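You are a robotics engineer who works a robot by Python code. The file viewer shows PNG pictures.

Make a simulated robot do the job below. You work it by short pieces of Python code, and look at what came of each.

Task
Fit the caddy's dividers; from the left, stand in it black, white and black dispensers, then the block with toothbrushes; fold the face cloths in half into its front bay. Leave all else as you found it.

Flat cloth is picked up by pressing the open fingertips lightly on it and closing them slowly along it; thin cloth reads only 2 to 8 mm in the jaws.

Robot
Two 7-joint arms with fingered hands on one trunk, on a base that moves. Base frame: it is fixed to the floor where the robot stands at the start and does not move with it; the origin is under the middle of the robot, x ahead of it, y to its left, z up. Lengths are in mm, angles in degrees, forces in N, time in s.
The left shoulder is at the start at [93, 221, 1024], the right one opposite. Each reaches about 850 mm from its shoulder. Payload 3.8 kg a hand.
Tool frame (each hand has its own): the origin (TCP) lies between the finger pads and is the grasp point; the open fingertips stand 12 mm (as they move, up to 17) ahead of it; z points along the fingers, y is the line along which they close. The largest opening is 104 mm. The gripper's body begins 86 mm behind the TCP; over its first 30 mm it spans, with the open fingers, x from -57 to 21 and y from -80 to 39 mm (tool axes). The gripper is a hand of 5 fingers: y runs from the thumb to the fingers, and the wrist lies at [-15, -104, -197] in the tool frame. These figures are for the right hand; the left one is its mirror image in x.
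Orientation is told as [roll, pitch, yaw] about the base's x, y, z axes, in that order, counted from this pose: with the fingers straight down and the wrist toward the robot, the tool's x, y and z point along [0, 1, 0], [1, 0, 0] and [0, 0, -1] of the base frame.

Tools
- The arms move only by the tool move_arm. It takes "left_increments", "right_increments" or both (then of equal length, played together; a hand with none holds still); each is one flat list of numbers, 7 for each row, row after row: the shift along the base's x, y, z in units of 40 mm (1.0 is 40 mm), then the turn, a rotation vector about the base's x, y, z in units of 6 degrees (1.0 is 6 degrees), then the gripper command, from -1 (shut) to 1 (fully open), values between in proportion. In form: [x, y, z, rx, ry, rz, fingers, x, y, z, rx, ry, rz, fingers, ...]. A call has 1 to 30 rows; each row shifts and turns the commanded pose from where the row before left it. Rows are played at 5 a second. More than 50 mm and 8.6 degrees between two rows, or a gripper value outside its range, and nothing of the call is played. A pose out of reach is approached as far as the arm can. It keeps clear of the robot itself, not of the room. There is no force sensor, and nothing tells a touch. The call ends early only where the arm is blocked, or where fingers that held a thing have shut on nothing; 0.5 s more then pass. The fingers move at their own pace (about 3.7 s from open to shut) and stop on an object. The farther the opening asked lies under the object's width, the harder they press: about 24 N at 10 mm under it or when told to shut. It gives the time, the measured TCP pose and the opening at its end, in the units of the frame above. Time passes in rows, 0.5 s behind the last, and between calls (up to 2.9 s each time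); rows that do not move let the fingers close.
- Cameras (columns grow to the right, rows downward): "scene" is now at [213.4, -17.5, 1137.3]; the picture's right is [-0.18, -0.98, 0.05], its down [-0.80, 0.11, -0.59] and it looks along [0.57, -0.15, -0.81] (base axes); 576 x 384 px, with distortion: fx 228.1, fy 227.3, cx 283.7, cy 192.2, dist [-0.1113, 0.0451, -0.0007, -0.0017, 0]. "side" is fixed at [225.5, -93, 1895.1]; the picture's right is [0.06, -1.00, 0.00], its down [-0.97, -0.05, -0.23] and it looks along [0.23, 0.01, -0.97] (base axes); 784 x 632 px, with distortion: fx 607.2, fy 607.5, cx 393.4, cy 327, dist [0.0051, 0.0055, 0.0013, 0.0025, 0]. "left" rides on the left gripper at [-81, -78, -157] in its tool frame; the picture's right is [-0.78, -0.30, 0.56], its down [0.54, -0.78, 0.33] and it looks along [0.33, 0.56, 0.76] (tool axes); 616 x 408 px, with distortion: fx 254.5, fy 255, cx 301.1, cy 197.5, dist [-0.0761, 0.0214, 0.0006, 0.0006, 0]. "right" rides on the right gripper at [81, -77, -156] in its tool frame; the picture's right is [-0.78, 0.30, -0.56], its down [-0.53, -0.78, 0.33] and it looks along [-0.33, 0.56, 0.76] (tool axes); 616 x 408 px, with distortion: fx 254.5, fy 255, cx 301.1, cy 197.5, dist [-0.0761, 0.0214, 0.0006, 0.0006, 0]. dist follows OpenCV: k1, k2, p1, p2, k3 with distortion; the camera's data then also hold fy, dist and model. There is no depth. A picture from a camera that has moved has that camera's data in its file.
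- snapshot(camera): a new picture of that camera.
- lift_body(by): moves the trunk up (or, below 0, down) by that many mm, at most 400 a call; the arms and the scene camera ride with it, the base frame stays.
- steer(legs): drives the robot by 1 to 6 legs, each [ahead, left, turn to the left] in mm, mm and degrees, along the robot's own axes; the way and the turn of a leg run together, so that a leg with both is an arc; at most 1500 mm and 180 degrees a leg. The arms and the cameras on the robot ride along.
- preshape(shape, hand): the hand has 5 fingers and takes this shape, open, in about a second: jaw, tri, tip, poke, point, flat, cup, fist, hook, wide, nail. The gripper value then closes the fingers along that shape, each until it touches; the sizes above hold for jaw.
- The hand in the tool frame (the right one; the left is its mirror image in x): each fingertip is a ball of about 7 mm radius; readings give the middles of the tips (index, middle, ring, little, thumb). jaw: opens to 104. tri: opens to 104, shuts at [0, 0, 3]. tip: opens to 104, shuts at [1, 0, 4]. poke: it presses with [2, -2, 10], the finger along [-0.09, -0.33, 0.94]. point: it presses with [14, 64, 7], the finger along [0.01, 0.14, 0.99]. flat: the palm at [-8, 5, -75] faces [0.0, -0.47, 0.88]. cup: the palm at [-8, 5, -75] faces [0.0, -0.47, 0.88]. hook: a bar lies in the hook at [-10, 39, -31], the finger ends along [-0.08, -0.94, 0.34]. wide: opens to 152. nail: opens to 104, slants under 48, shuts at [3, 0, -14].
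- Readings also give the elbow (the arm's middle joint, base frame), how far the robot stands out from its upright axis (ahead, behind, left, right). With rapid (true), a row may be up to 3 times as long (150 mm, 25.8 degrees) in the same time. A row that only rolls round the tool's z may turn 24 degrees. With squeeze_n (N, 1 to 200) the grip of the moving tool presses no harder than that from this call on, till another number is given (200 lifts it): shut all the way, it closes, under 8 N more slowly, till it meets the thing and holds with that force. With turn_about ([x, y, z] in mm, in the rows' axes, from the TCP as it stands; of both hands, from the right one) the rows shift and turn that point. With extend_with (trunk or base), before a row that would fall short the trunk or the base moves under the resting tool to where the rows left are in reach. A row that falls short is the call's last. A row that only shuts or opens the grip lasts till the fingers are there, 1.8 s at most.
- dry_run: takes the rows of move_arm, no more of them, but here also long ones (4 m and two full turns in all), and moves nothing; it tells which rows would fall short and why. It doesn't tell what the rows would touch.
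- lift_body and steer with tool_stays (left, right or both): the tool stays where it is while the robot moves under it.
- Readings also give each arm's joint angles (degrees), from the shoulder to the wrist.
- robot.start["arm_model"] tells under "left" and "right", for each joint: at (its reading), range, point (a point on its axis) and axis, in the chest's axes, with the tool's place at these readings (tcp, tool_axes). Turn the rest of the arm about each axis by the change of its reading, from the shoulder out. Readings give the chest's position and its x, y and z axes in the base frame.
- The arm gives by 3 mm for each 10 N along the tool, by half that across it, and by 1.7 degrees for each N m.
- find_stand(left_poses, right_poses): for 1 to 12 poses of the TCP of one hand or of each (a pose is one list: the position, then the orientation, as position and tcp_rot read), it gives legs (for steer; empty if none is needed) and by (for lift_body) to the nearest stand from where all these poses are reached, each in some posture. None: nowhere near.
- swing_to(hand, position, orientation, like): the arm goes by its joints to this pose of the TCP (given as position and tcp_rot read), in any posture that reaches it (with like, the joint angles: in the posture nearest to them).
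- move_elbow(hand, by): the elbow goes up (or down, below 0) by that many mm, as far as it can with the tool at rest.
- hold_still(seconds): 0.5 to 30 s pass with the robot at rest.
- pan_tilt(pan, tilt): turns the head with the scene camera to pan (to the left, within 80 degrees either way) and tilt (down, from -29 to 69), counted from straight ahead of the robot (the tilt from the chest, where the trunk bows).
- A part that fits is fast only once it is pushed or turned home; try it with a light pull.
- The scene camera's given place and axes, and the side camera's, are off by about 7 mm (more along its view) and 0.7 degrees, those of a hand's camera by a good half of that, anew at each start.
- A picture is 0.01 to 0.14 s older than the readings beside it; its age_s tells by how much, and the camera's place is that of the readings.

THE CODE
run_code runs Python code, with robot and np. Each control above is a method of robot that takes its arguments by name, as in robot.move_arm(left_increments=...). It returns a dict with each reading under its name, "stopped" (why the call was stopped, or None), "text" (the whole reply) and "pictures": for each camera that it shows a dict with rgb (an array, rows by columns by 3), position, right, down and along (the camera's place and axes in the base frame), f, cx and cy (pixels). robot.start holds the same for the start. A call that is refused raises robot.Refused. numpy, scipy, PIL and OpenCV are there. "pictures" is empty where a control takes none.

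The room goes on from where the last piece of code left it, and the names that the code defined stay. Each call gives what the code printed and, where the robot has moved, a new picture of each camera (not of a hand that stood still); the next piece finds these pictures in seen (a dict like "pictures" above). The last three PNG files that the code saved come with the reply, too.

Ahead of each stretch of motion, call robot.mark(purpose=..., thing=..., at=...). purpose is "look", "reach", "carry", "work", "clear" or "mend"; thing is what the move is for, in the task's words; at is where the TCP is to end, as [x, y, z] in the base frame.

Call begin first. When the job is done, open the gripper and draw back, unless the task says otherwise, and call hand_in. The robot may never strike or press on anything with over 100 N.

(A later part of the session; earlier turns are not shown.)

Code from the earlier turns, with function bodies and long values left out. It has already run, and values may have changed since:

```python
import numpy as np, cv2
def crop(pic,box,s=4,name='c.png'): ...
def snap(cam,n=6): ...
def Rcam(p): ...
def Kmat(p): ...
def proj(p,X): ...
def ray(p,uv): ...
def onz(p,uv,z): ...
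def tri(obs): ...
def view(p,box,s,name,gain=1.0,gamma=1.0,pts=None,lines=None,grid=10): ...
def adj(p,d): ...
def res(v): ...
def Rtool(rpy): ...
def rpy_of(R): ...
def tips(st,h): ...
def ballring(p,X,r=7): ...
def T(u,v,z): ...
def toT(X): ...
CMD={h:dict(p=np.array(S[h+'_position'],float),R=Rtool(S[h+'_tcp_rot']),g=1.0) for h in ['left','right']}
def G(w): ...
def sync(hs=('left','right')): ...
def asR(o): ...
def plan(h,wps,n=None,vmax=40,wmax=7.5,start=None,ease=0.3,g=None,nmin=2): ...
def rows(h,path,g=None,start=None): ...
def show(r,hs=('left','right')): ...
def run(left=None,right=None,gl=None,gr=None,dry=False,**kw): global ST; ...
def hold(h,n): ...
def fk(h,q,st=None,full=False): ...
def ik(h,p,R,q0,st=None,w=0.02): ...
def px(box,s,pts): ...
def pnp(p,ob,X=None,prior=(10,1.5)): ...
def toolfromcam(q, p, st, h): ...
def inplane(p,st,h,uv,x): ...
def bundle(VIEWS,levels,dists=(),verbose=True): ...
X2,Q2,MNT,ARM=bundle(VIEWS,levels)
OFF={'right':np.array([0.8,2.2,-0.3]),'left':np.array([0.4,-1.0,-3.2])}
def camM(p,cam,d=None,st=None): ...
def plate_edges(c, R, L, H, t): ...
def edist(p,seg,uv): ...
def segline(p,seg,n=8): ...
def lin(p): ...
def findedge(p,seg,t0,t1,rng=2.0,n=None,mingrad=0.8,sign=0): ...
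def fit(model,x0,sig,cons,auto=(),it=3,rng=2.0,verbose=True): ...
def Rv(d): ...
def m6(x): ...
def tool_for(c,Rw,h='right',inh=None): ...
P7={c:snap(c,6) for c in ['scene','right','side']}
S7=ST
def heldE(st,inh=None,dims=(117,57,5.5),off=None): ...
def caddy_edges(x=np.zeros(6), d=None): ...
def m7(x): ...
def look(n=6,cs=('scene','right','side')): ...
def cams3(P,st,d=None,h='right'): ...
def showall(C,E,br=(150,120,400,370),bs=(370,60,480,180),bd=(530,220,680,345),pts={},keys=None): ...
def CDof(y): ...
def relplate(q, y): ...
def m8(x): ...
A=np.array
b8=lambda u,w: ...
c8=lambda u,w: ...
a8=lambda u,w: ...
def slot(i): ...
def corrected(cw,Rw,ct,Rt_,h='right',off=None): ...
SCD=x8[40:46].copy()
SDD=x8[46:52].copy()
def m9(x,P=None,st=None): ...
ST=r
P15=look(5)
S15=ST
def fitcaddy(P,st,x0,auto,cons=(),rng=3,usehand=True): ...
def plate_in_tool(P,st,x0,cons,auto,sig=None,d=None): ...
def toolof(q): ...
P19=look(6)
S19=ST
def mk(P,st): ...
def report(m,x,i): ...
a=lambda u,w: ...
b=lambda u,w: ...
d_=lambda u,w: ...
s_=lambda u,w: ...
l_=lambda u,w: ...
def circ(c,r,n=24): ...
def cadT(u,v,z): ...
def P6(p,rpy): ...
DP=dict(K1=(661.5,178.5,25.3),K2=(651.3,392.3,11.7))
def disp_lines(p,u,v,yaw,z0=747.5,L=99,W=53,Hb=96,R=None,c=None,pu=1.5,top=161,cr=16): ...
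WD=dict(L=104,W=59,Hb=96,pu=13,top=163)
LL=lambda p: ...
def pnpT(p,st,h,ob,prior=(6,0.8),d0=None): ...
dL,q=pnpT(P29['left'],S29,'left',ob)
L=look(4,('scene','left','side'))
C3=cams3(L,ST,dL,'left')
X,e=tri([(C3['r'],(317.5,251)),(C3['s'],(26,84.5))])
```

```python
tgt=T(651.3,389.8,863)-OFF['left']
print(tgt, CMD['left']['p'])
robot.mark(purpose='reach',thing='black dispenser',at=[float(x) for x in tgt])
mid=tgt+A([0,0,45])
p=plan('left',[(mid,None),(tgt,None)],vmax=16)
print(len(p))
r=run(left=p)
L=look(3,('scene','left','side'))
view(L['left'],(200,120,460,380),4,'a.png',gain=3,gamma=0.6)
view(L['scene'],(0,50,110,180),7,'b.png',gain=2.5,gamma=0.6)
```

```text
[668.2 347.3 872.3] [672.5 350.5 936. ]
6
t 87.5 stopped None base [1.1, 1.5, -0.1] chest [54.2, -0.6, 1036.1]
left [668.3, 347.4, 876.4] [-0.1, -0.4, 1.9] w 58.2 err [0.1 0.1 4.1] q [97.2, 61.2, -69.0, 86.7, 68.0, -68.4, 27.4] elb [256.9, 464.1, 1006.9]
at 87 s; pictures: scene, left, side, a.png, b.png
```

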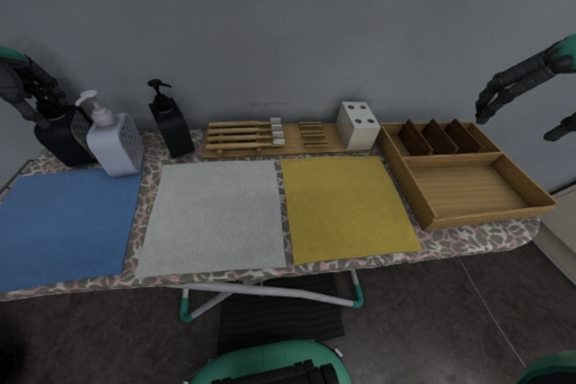

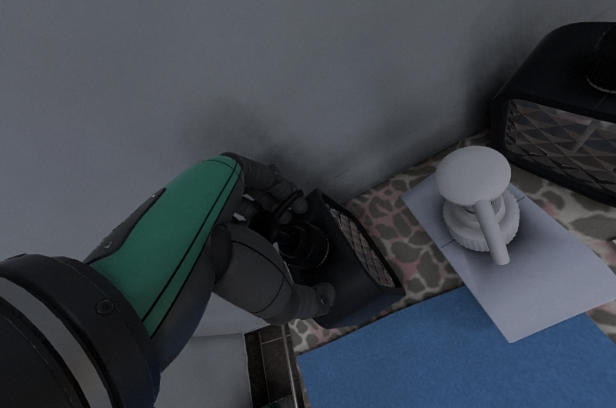

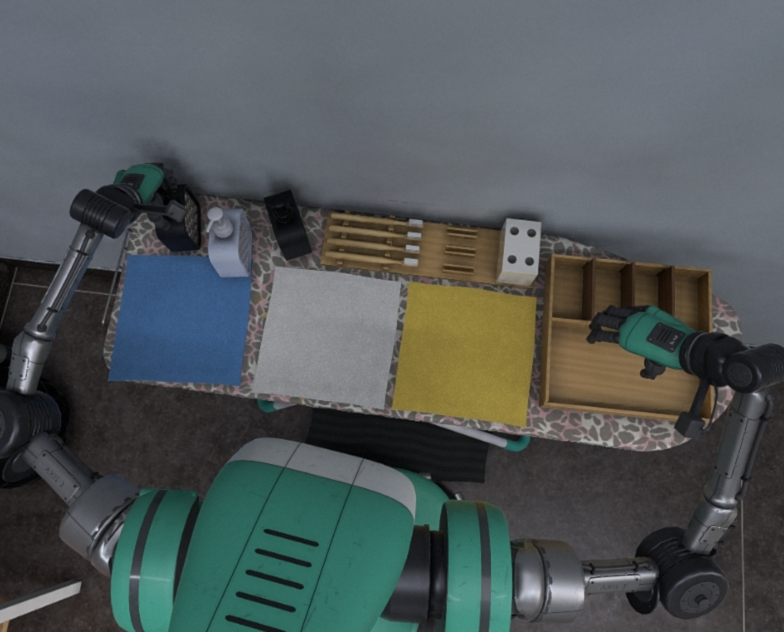

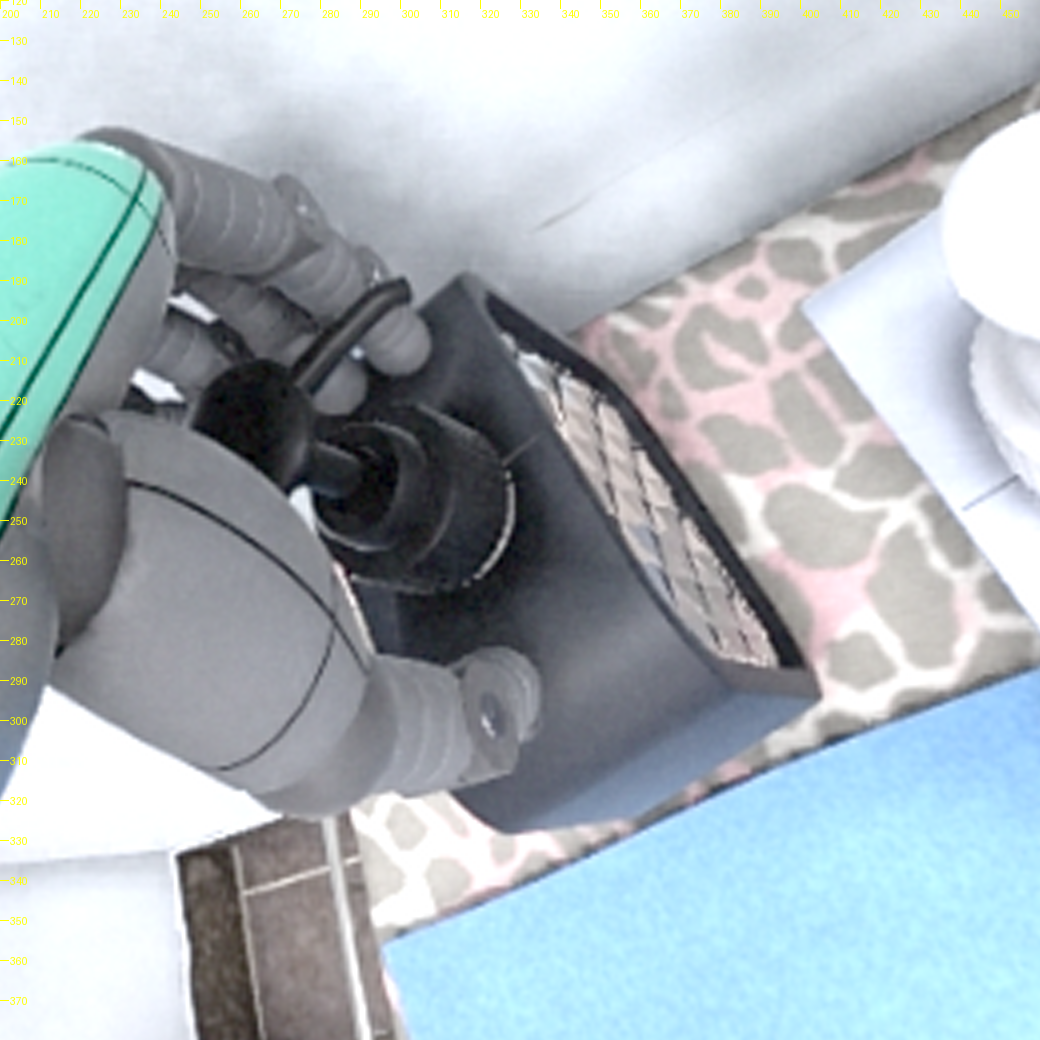

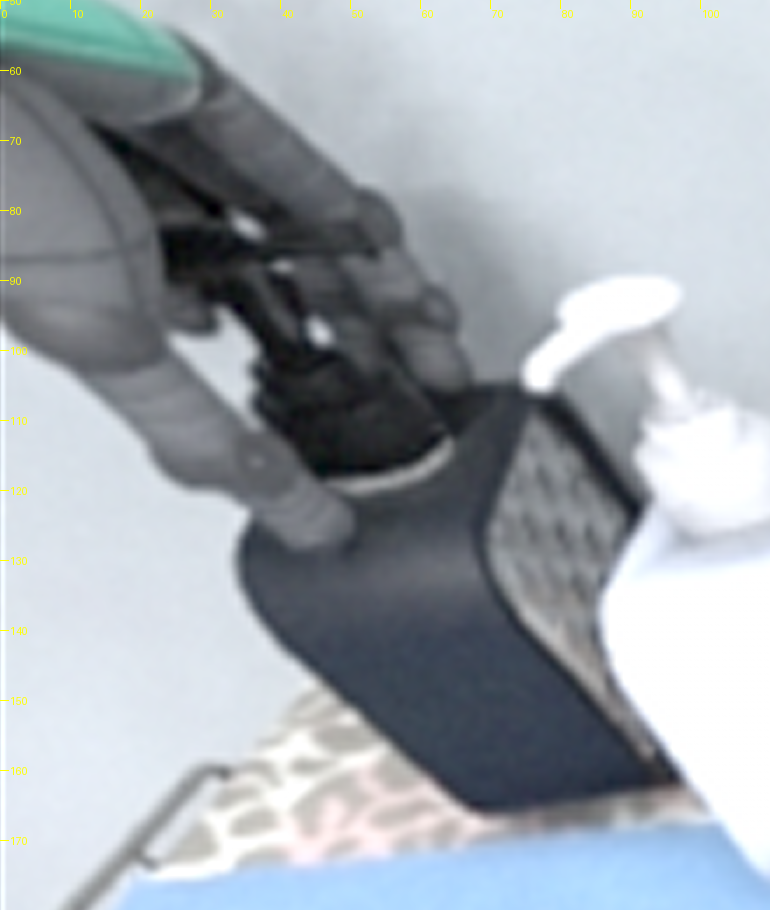

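```python
print(ST['left_fingertips'])
C3=cams3(L,ST,dL,'left')
X,e=tri([(C3['r'],(301.5,194)),(C3['s'],(54,85.2))]); print('nozzle',toT(X),e)
print('tips true',toT(tips(ST,'left')+OFF['left']))
tp=tips(ST,'left')+OFF['left']
for k,c,box,s,nm in (('r','left',(220,160,420,340),5,'a.png'),('s','scene',(0,50,110,180),7,'b.png'),('d','side',(110,140,260,290),6,'c.png')):
    view(C3[k],box,s,nm,gain=3,gamma=0.6,lines=[ballring(C3[k],x) for x in tp]+disp_lines(C3[k],*DP['K2']))
```

```text
[[-5.1, 35.8, 4.8], [10.8, 37.4, 3.9], [27.4, 37.8, -0.5], [42.9, 37.8, -11.8], [-0.1, -37.6, 2.7]]
nozzle [663.9 360.1 904.7] [array([-0.,  0.]), array([ 0., -0.])]
tips true [[687.6 388.2 862.6]
 [687.6 404.2 863.4]
 [686.5 420.8 867.8]
 [684.9 436.2 879.1]
 [614.  386.3 864.1]]
at 87 s; pictures: a.png, b.png, c.png
```

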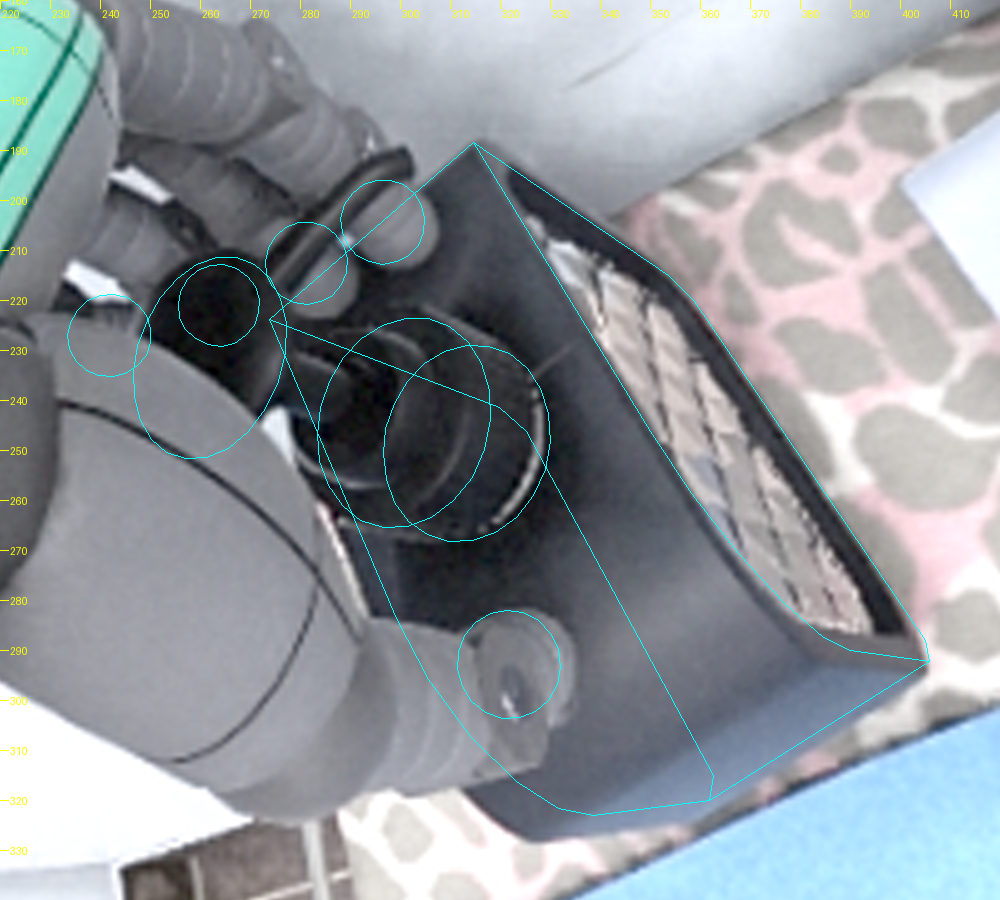

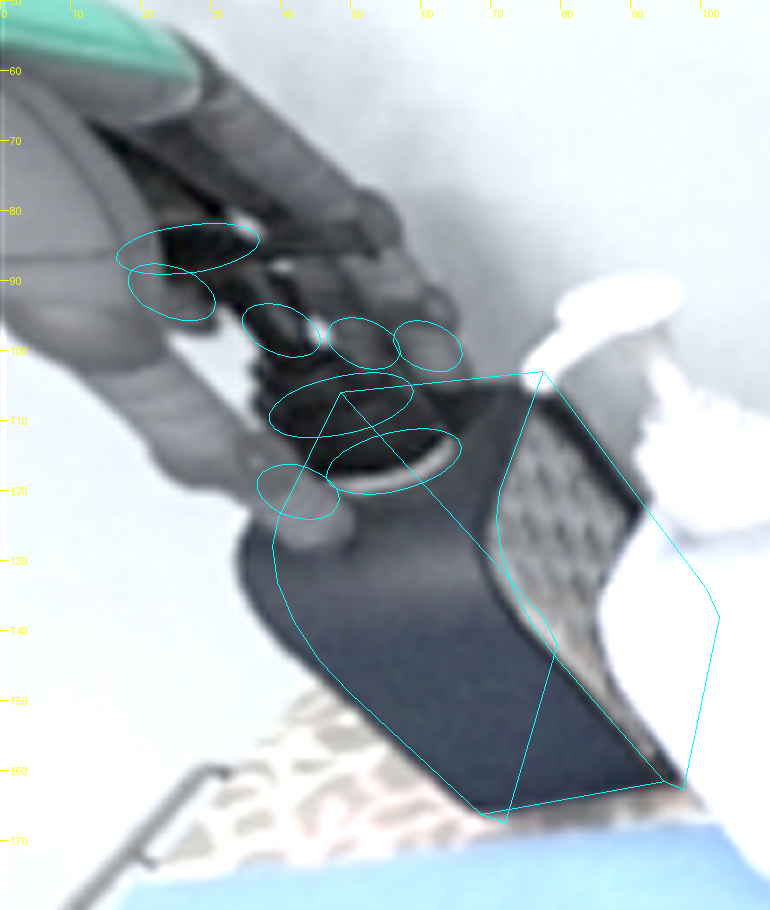

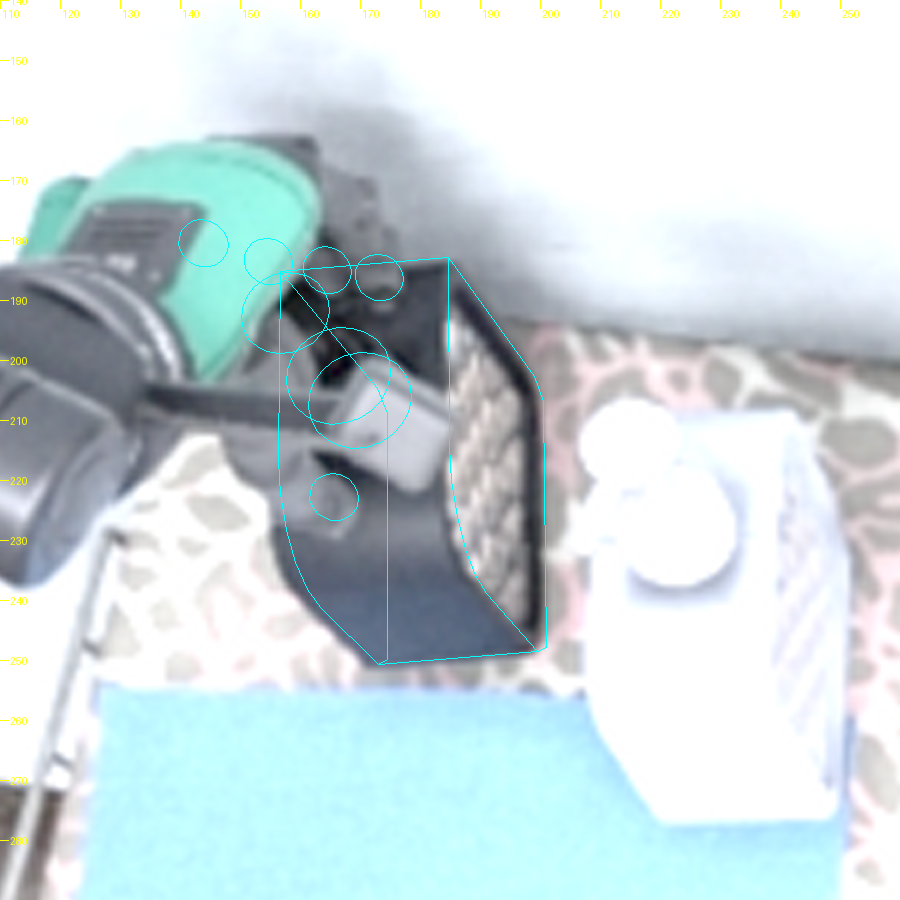

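```python
def toolpts(st,h,pts,off=None):
    R=Rtool(st[h+'_tcp_rot']); off=OFF[h] if off is None else off
    return A(st[h+'_position'])+off+A(pts,float)@R.T
def ov(Pp,st,cam,name,s=6,h='right',half=45):
    q=camM(Pp[cam],cam); lines=[]
    for y in range(-80,81,20): lines.append(proj(q,toolpts(st,h,[[0,y,z] for z in np.linspace(-120,20,8)])))
    for z in range(-120,21,20): lines.append(proj(q,toolpts(st,h,[[0,y,z] for y in np.linspace(-80,80,8)])))
    c=proj(q,toolpts(st,h,[[0,0,-45]]))[0]
    view(q,(int(c[0]-half),int(c[1]-half),int(c[0]+half),int(c[1]+half)),s,name,gain=2.2,gamma=0.6,lines=lines,pts=proj(q,toolpts(st,h,[[0,0,0],[0,0,-43],[0,-13,-43]])))
    print(name,'view dir in tool',np.round(Rtool(st[h+'_tcp_rot']).T@ray(q,c),2))
ov(P19,S19,'scene','a.png',9,half=50)
ov(P7,S7,'scene','b.png',9,half=50)
ov(P15,S15,'scene','c.png',9,half=50)
```

```text
a.png view dir in tool [0.5 0.8 0.5]
b.png view dir in tool [-0.9 -0.4  0.3]
c.png view dir in tool [-0.4  0.8  0.4]
at 87 s; pictures: a.png, b.png, c.png
```

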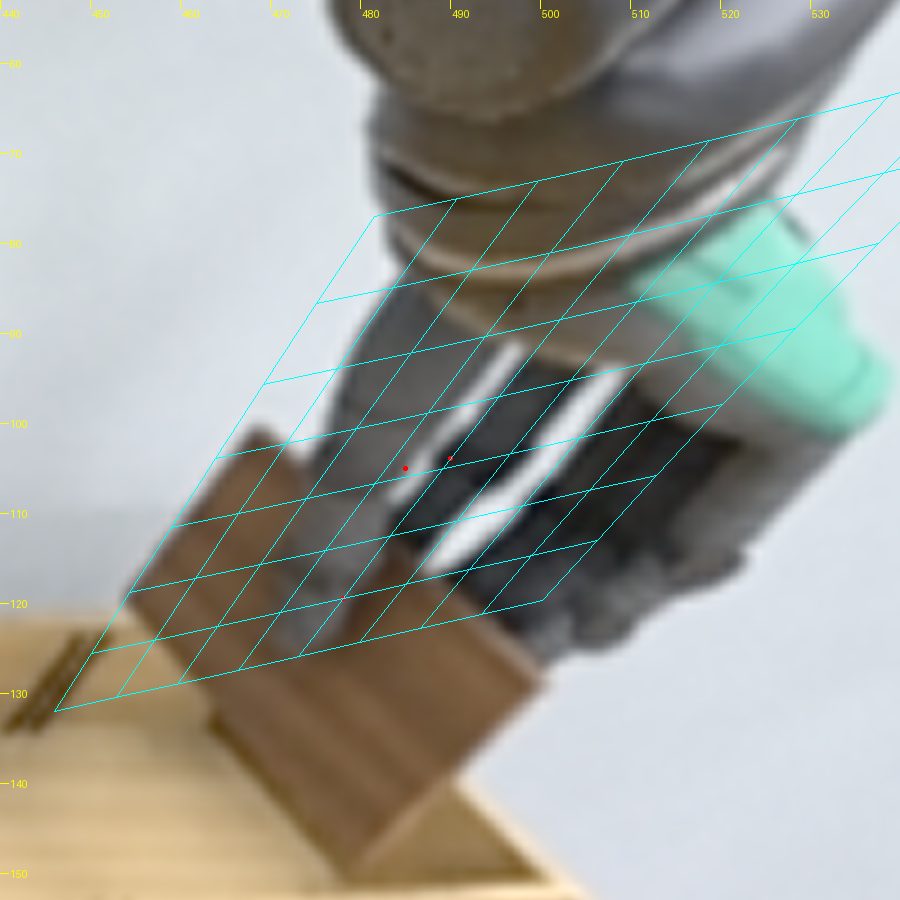

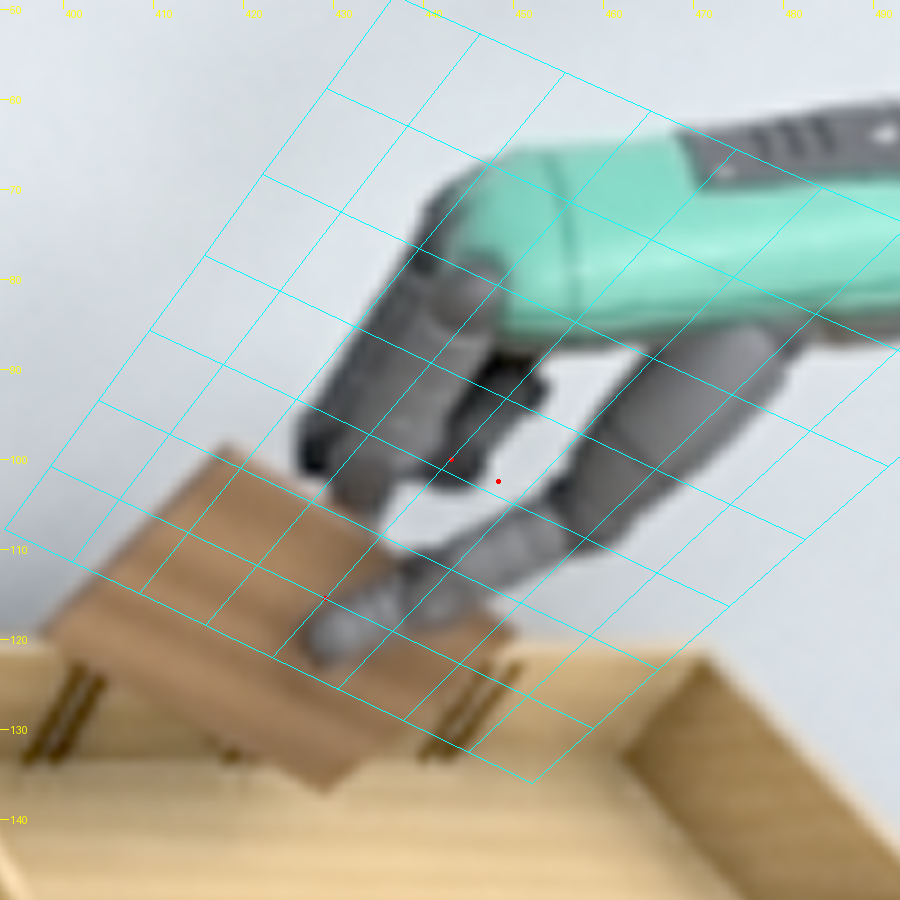

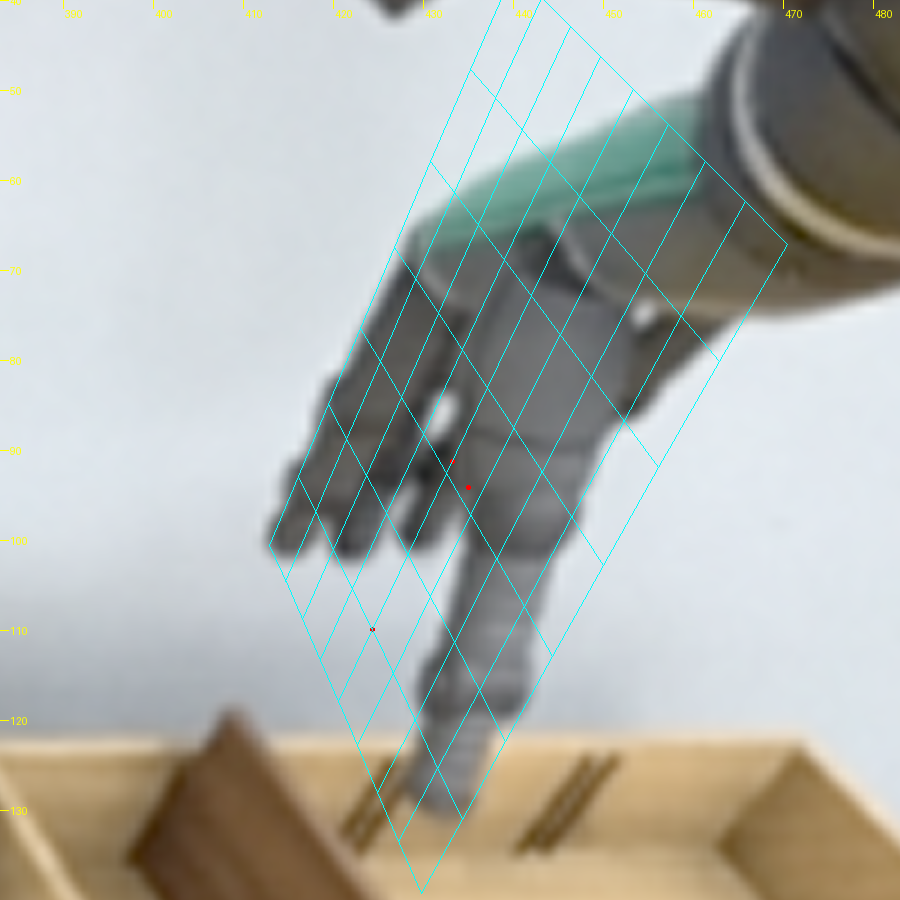

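```python
r=robot.snapshot(camera='scene'); print(r['text'][:900])
L=look(12,('scene','left','side')); C3=cams3(L,ST,dL,'left')
tp=tips(ST,'left')+OFF['left']
view(C3['s'],(40,85,85,130),20,'a.png',gain=4,gamma=0.7,pts=proj(C3['s'],[T(687.6,388.2,z) for z in (862.6,855,850,843.5)]+[T(687.6,404.2,z) for z in (863.4,843.5)]),grid=5)
view(C3['r'],(265,180,335,250),14,'b.png',gain=5,gamma=0.7,pts=proj(C3['r'],[T(687.6,388.2,z) for z in (862.6,855,850,843.5)]),grid=5)
view(C3['d'],(150,160,200,210),18,'c.png',gain=4,gamma=0.7,pts=proj(C3['d'],[T(687.6,388.2,z) for z in (862.6,855,850,843.5)]),grid=5)
```

```text
taken
at 87 s; pictures: a.png, b.png, c.png
```

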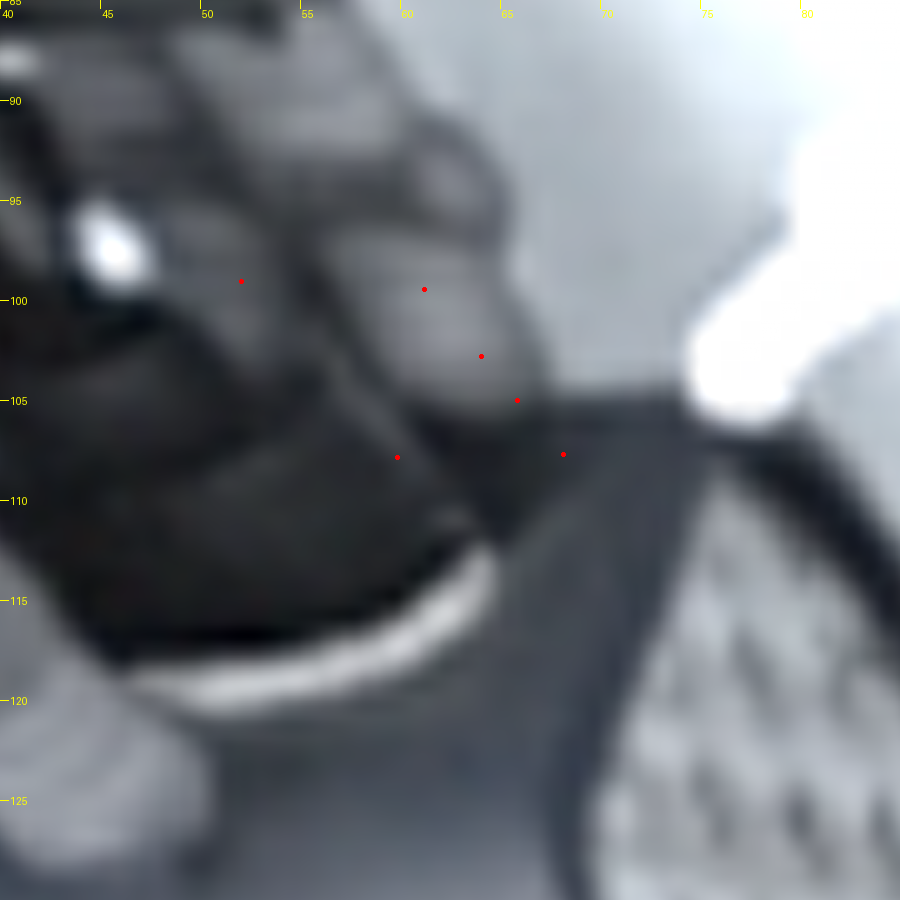

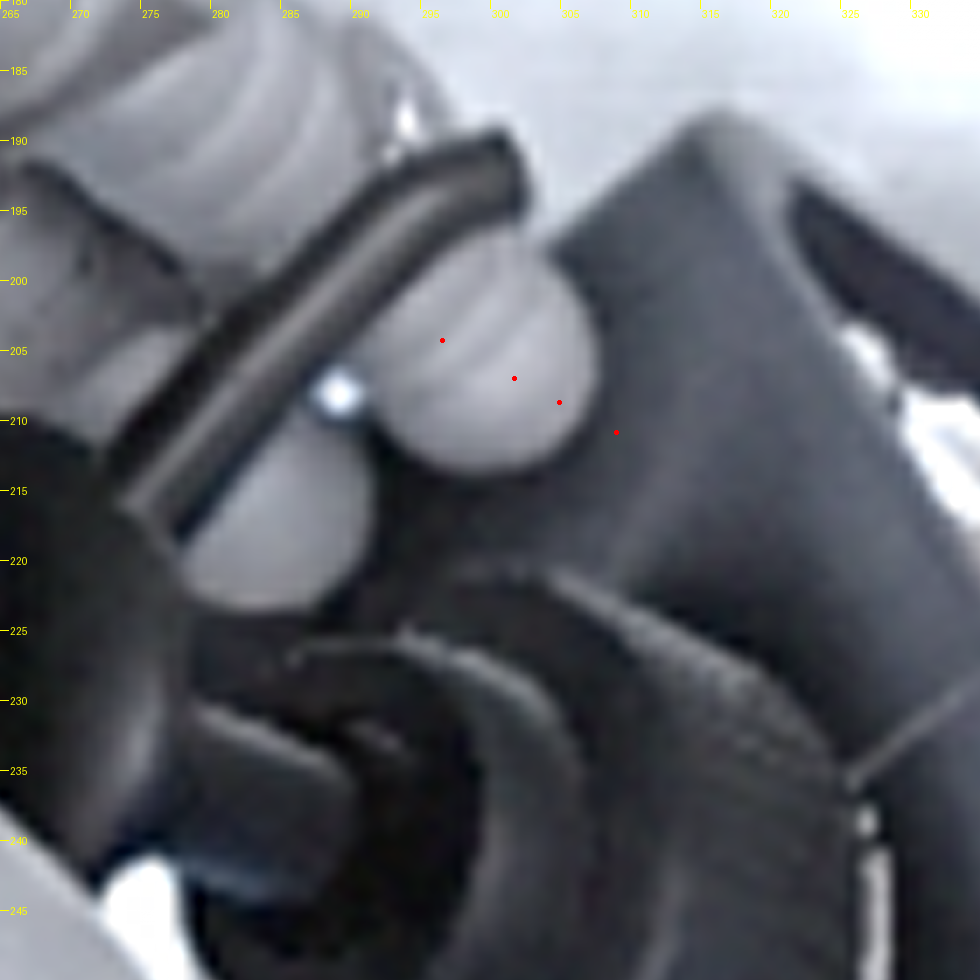

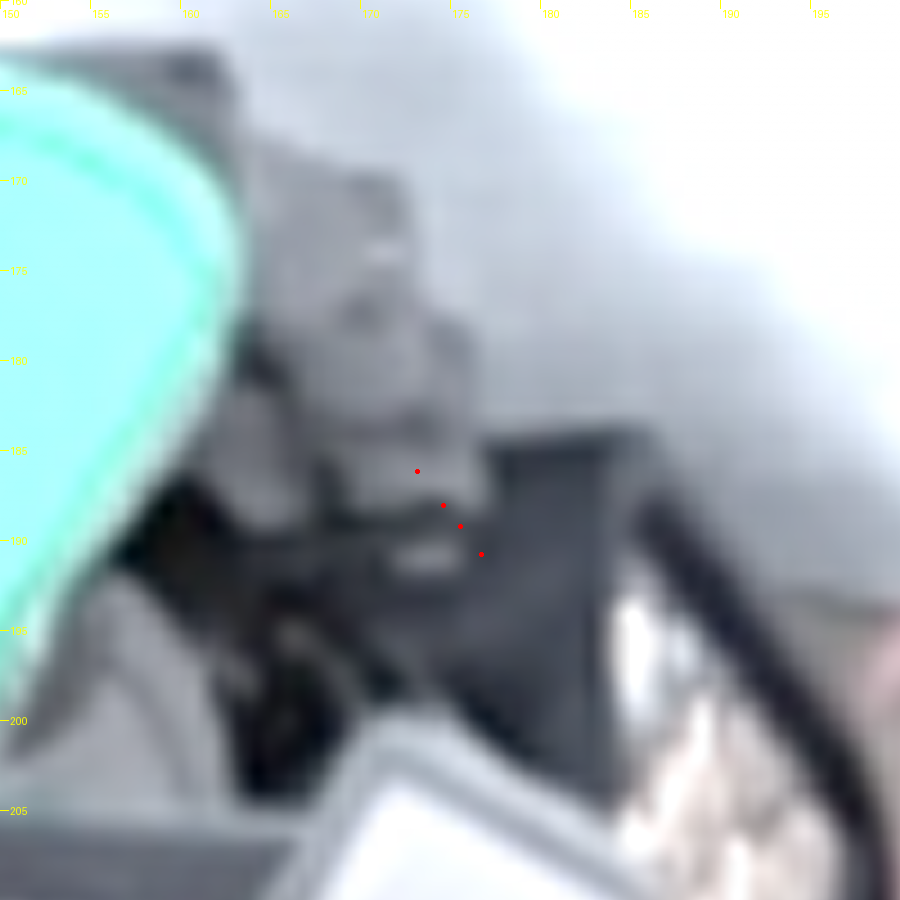

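```python
tgt=CMD['left']['p']+A([0,0,7.7])
robot.mark(purpose='reach',thing='black dispenser',at=[float(x) for x in tgt])
R=CMD['left']['R']
p=[(tgt,R)]*4
r=run(left=p,gl=[CMD['left']['g'],G(18),G(18),G(18)])
print(r['left_fingertips'])
L=look(3,('scene','left','side'))
view(L['left'],(200,120,460,380),4,'a.png',gain=3,gamma=0.6)
view(L['scene'],(0,50,110,180),7,'b.png',gain=2.5,gamma=0.6)
```

```text
t 89.6 stopped None base [1.1, 1.5, -0.1] chest [55.1, -0.1, 1035.9]
left [668.0, 347.8, 880.3] [0.0, 0.1, 1.9] w 23.5 err [-0.2  0.5  0.3] q [97.7, 60.9, -68.7, 86.4, 68.3, -69.5, 27.0] elb [258.9, 462.8, 1008.0]
[[-5.6, 21.2, 4.9], [10.7, 20.2, 3.7], [27.3, 14.1, 0.3], [42.4, 15.4, -12.5], [-0.4, -21.9, 2.6]]
at 90 s; pictures: scene, left, side, a.png, b.png
```

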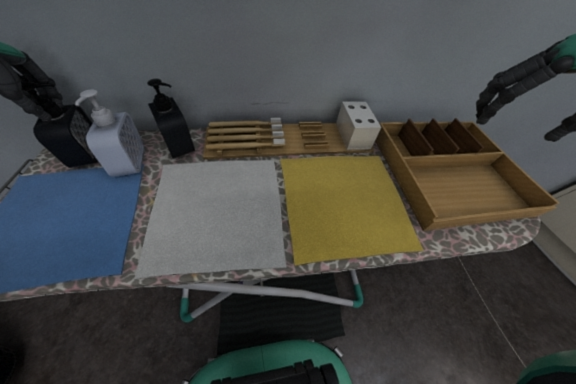

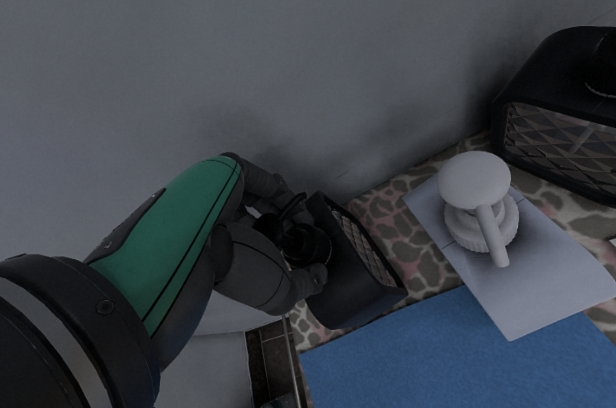

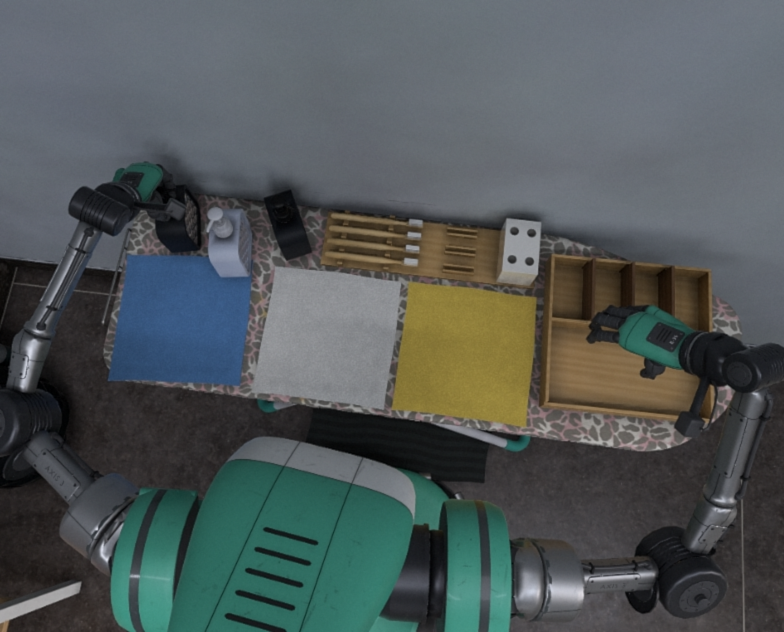

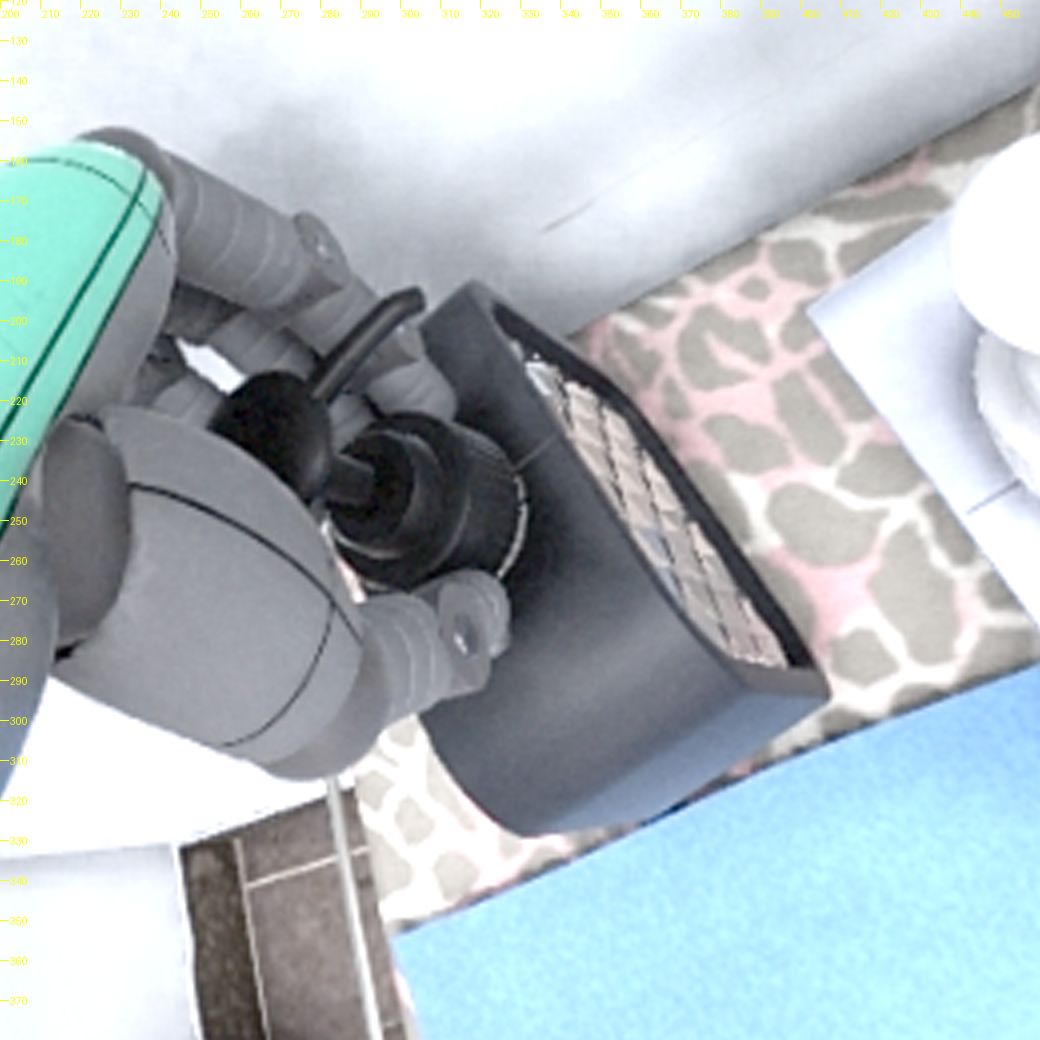

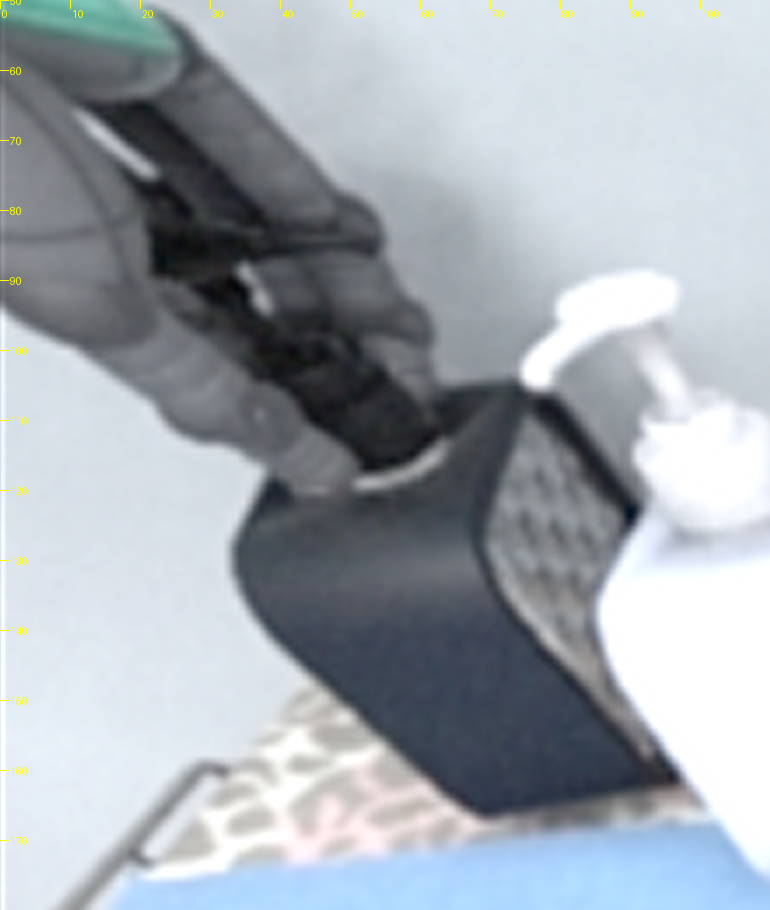

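```python
PK2a=look(6,('scene','left','side')); SK2a=ST
cs=camM(PK2a['scene'],'scene')
print('floor things right',np.round(onz(cs,(537,222),0)),np.round(onz(cs,(575,283),0)))
p0=CMD['left']['p'].copy()
end=A([505,325,975.])
robot.mark(purpose='carry',thing='black dispenser',at=[579.,-408.,890.])
p=plan('left',[(p0+[0,0,30],None),(p0+[-50,3,78],None),(end,(0,0,-8.5))],vmax=32)
print(len(p)); run(left=p,gl=G(12),dry=True)
r=run(left=p,gl=G(12)); print(r['left_fingertips'])
L=look(4,('scene','left','side'))
view(L['left'],(200,120,460,380),4,'a.png',gain=3,gamma=0.6)
```

```text
floor things right [  544. -1840.     0.] [  200. -1684.     0.]
10
every row is in reach
left fingertips at the last pose, as now bent (base frame): [[524.0, 316.0, 972.0], [526.0, 333.0, 972.0], [522.0, 350.0, 976.0], [527.0, 365.0, 988.0], [483.0, 329.0, 973.0]]
t 92.1 stopped None base [1.1, 1.5, -0.1] chest [55.2, -0.1, 1035.9]
left [504.4, 325.8, 974.7] [0.0, 0.1, -8.3] w 20.5 err [-0.6  0.8 -0.3] q [100.5, 84.6, -56.7, 118.5, 86.3, -80.6, 26.0] elb [147.0, 508.9, 1035.1]
[[-7.5, 21.4, 5.0], [11.3, 19.2, 4.7], [26.6, 10.7, -0.4], [42.1, 13.9, -11.7], [-0.9, -21.9, 3.0]]
at 92 s; pictures: scene, left, side, a.png
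```

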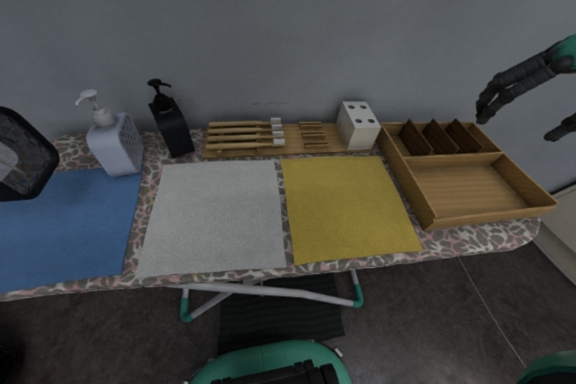

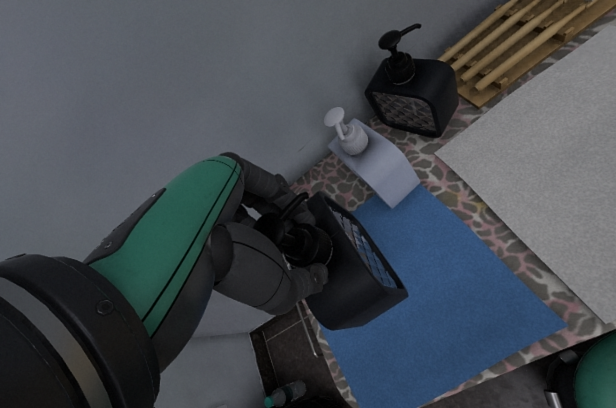

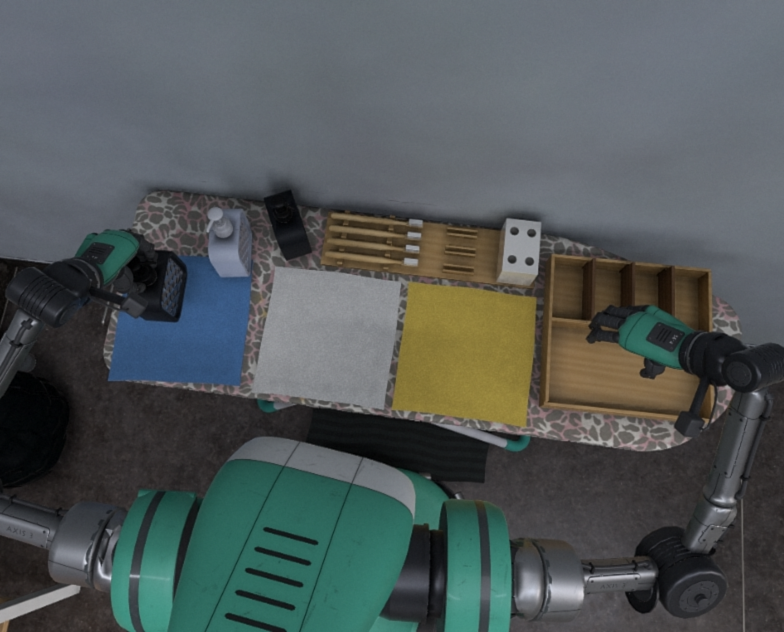

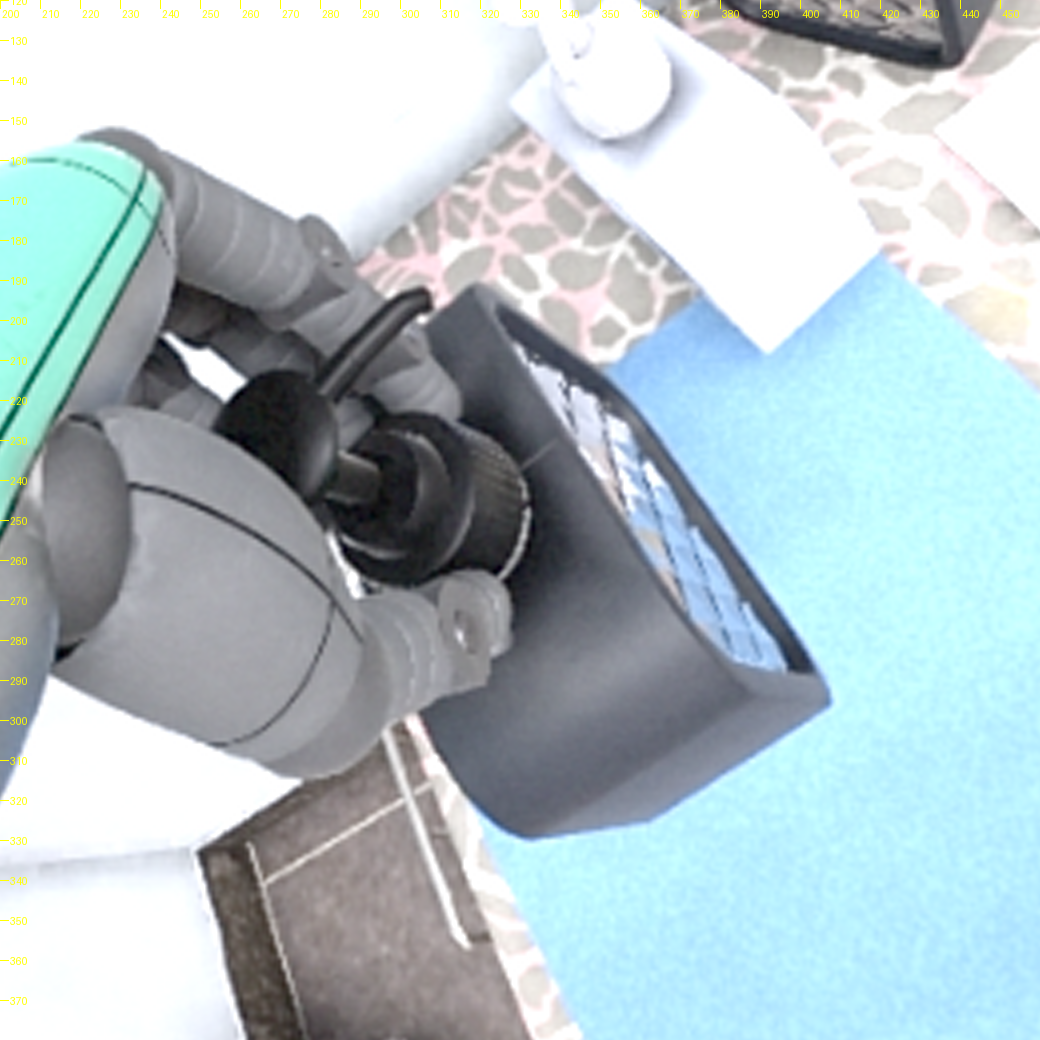

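```python
PK2b=L; SK2b=ST
r=robot.steer(legs=[[15,-330,0]]); ST=r
print(r['text']); 
sync()
L=look(6,('scene','left','side','right'))
```

```text
time_s: 95.0
left_position: [518.9, 4.1, 975.0]
left_tcp_rot: [-0.1, 0.2, -8.1]
left_width: 20.5
left_shape: jaw
left_fingertips: [[-7.5, 21.4, 5.0], [11.3, 19.2, 4.7], [26.6, 10.7, -0.4], [42.1, 13.9, -11.7], [-0.9, -21.9, 3.0]]
left_joint angles: [100.5, 84.4, -56.7, 118.3, 86.3, -80.7, 26.0]
left_elbow: [160.9, 186.0, 1035.1]
right_position: [436.8, -751.8, 960.7]
right_tcp_rot: [-0.1, 0.2, 55.0]
right_width: 79.8
right_shape: jaw
right_fingertips: [[6.7, 47.3, 4.1], [-10.8, 47.2, 4.1], [-27.9, 48.2, -0.4], [-43.4, 48.1, -13.8], [-0.8, -48.2, 3.0]]
right_joint angles: [11.5, 74.0, 41.7, 103.0, 108.6, -101.5, -39.5]
right_elbow: [126.1, -830.0, 961.0]
trunk travel left (down, up): [-119.0, 338.0]
robot x, y, heading: [13.3, -320.9, 0.4]
stands out: [560.0, 330.0, 580.0, 580.0]
chest position: [70.3, -322.9, 1036.3]
chest axes: [[0.9562, 0.0029, -0.2927], [-0.0031, 1.0, -0.0004], [0.2927, 0.0013, 0.9562]]
head pan, tilt: [-10.8, 37.3]
at 95 s; pictures: scene, right, left, side
```

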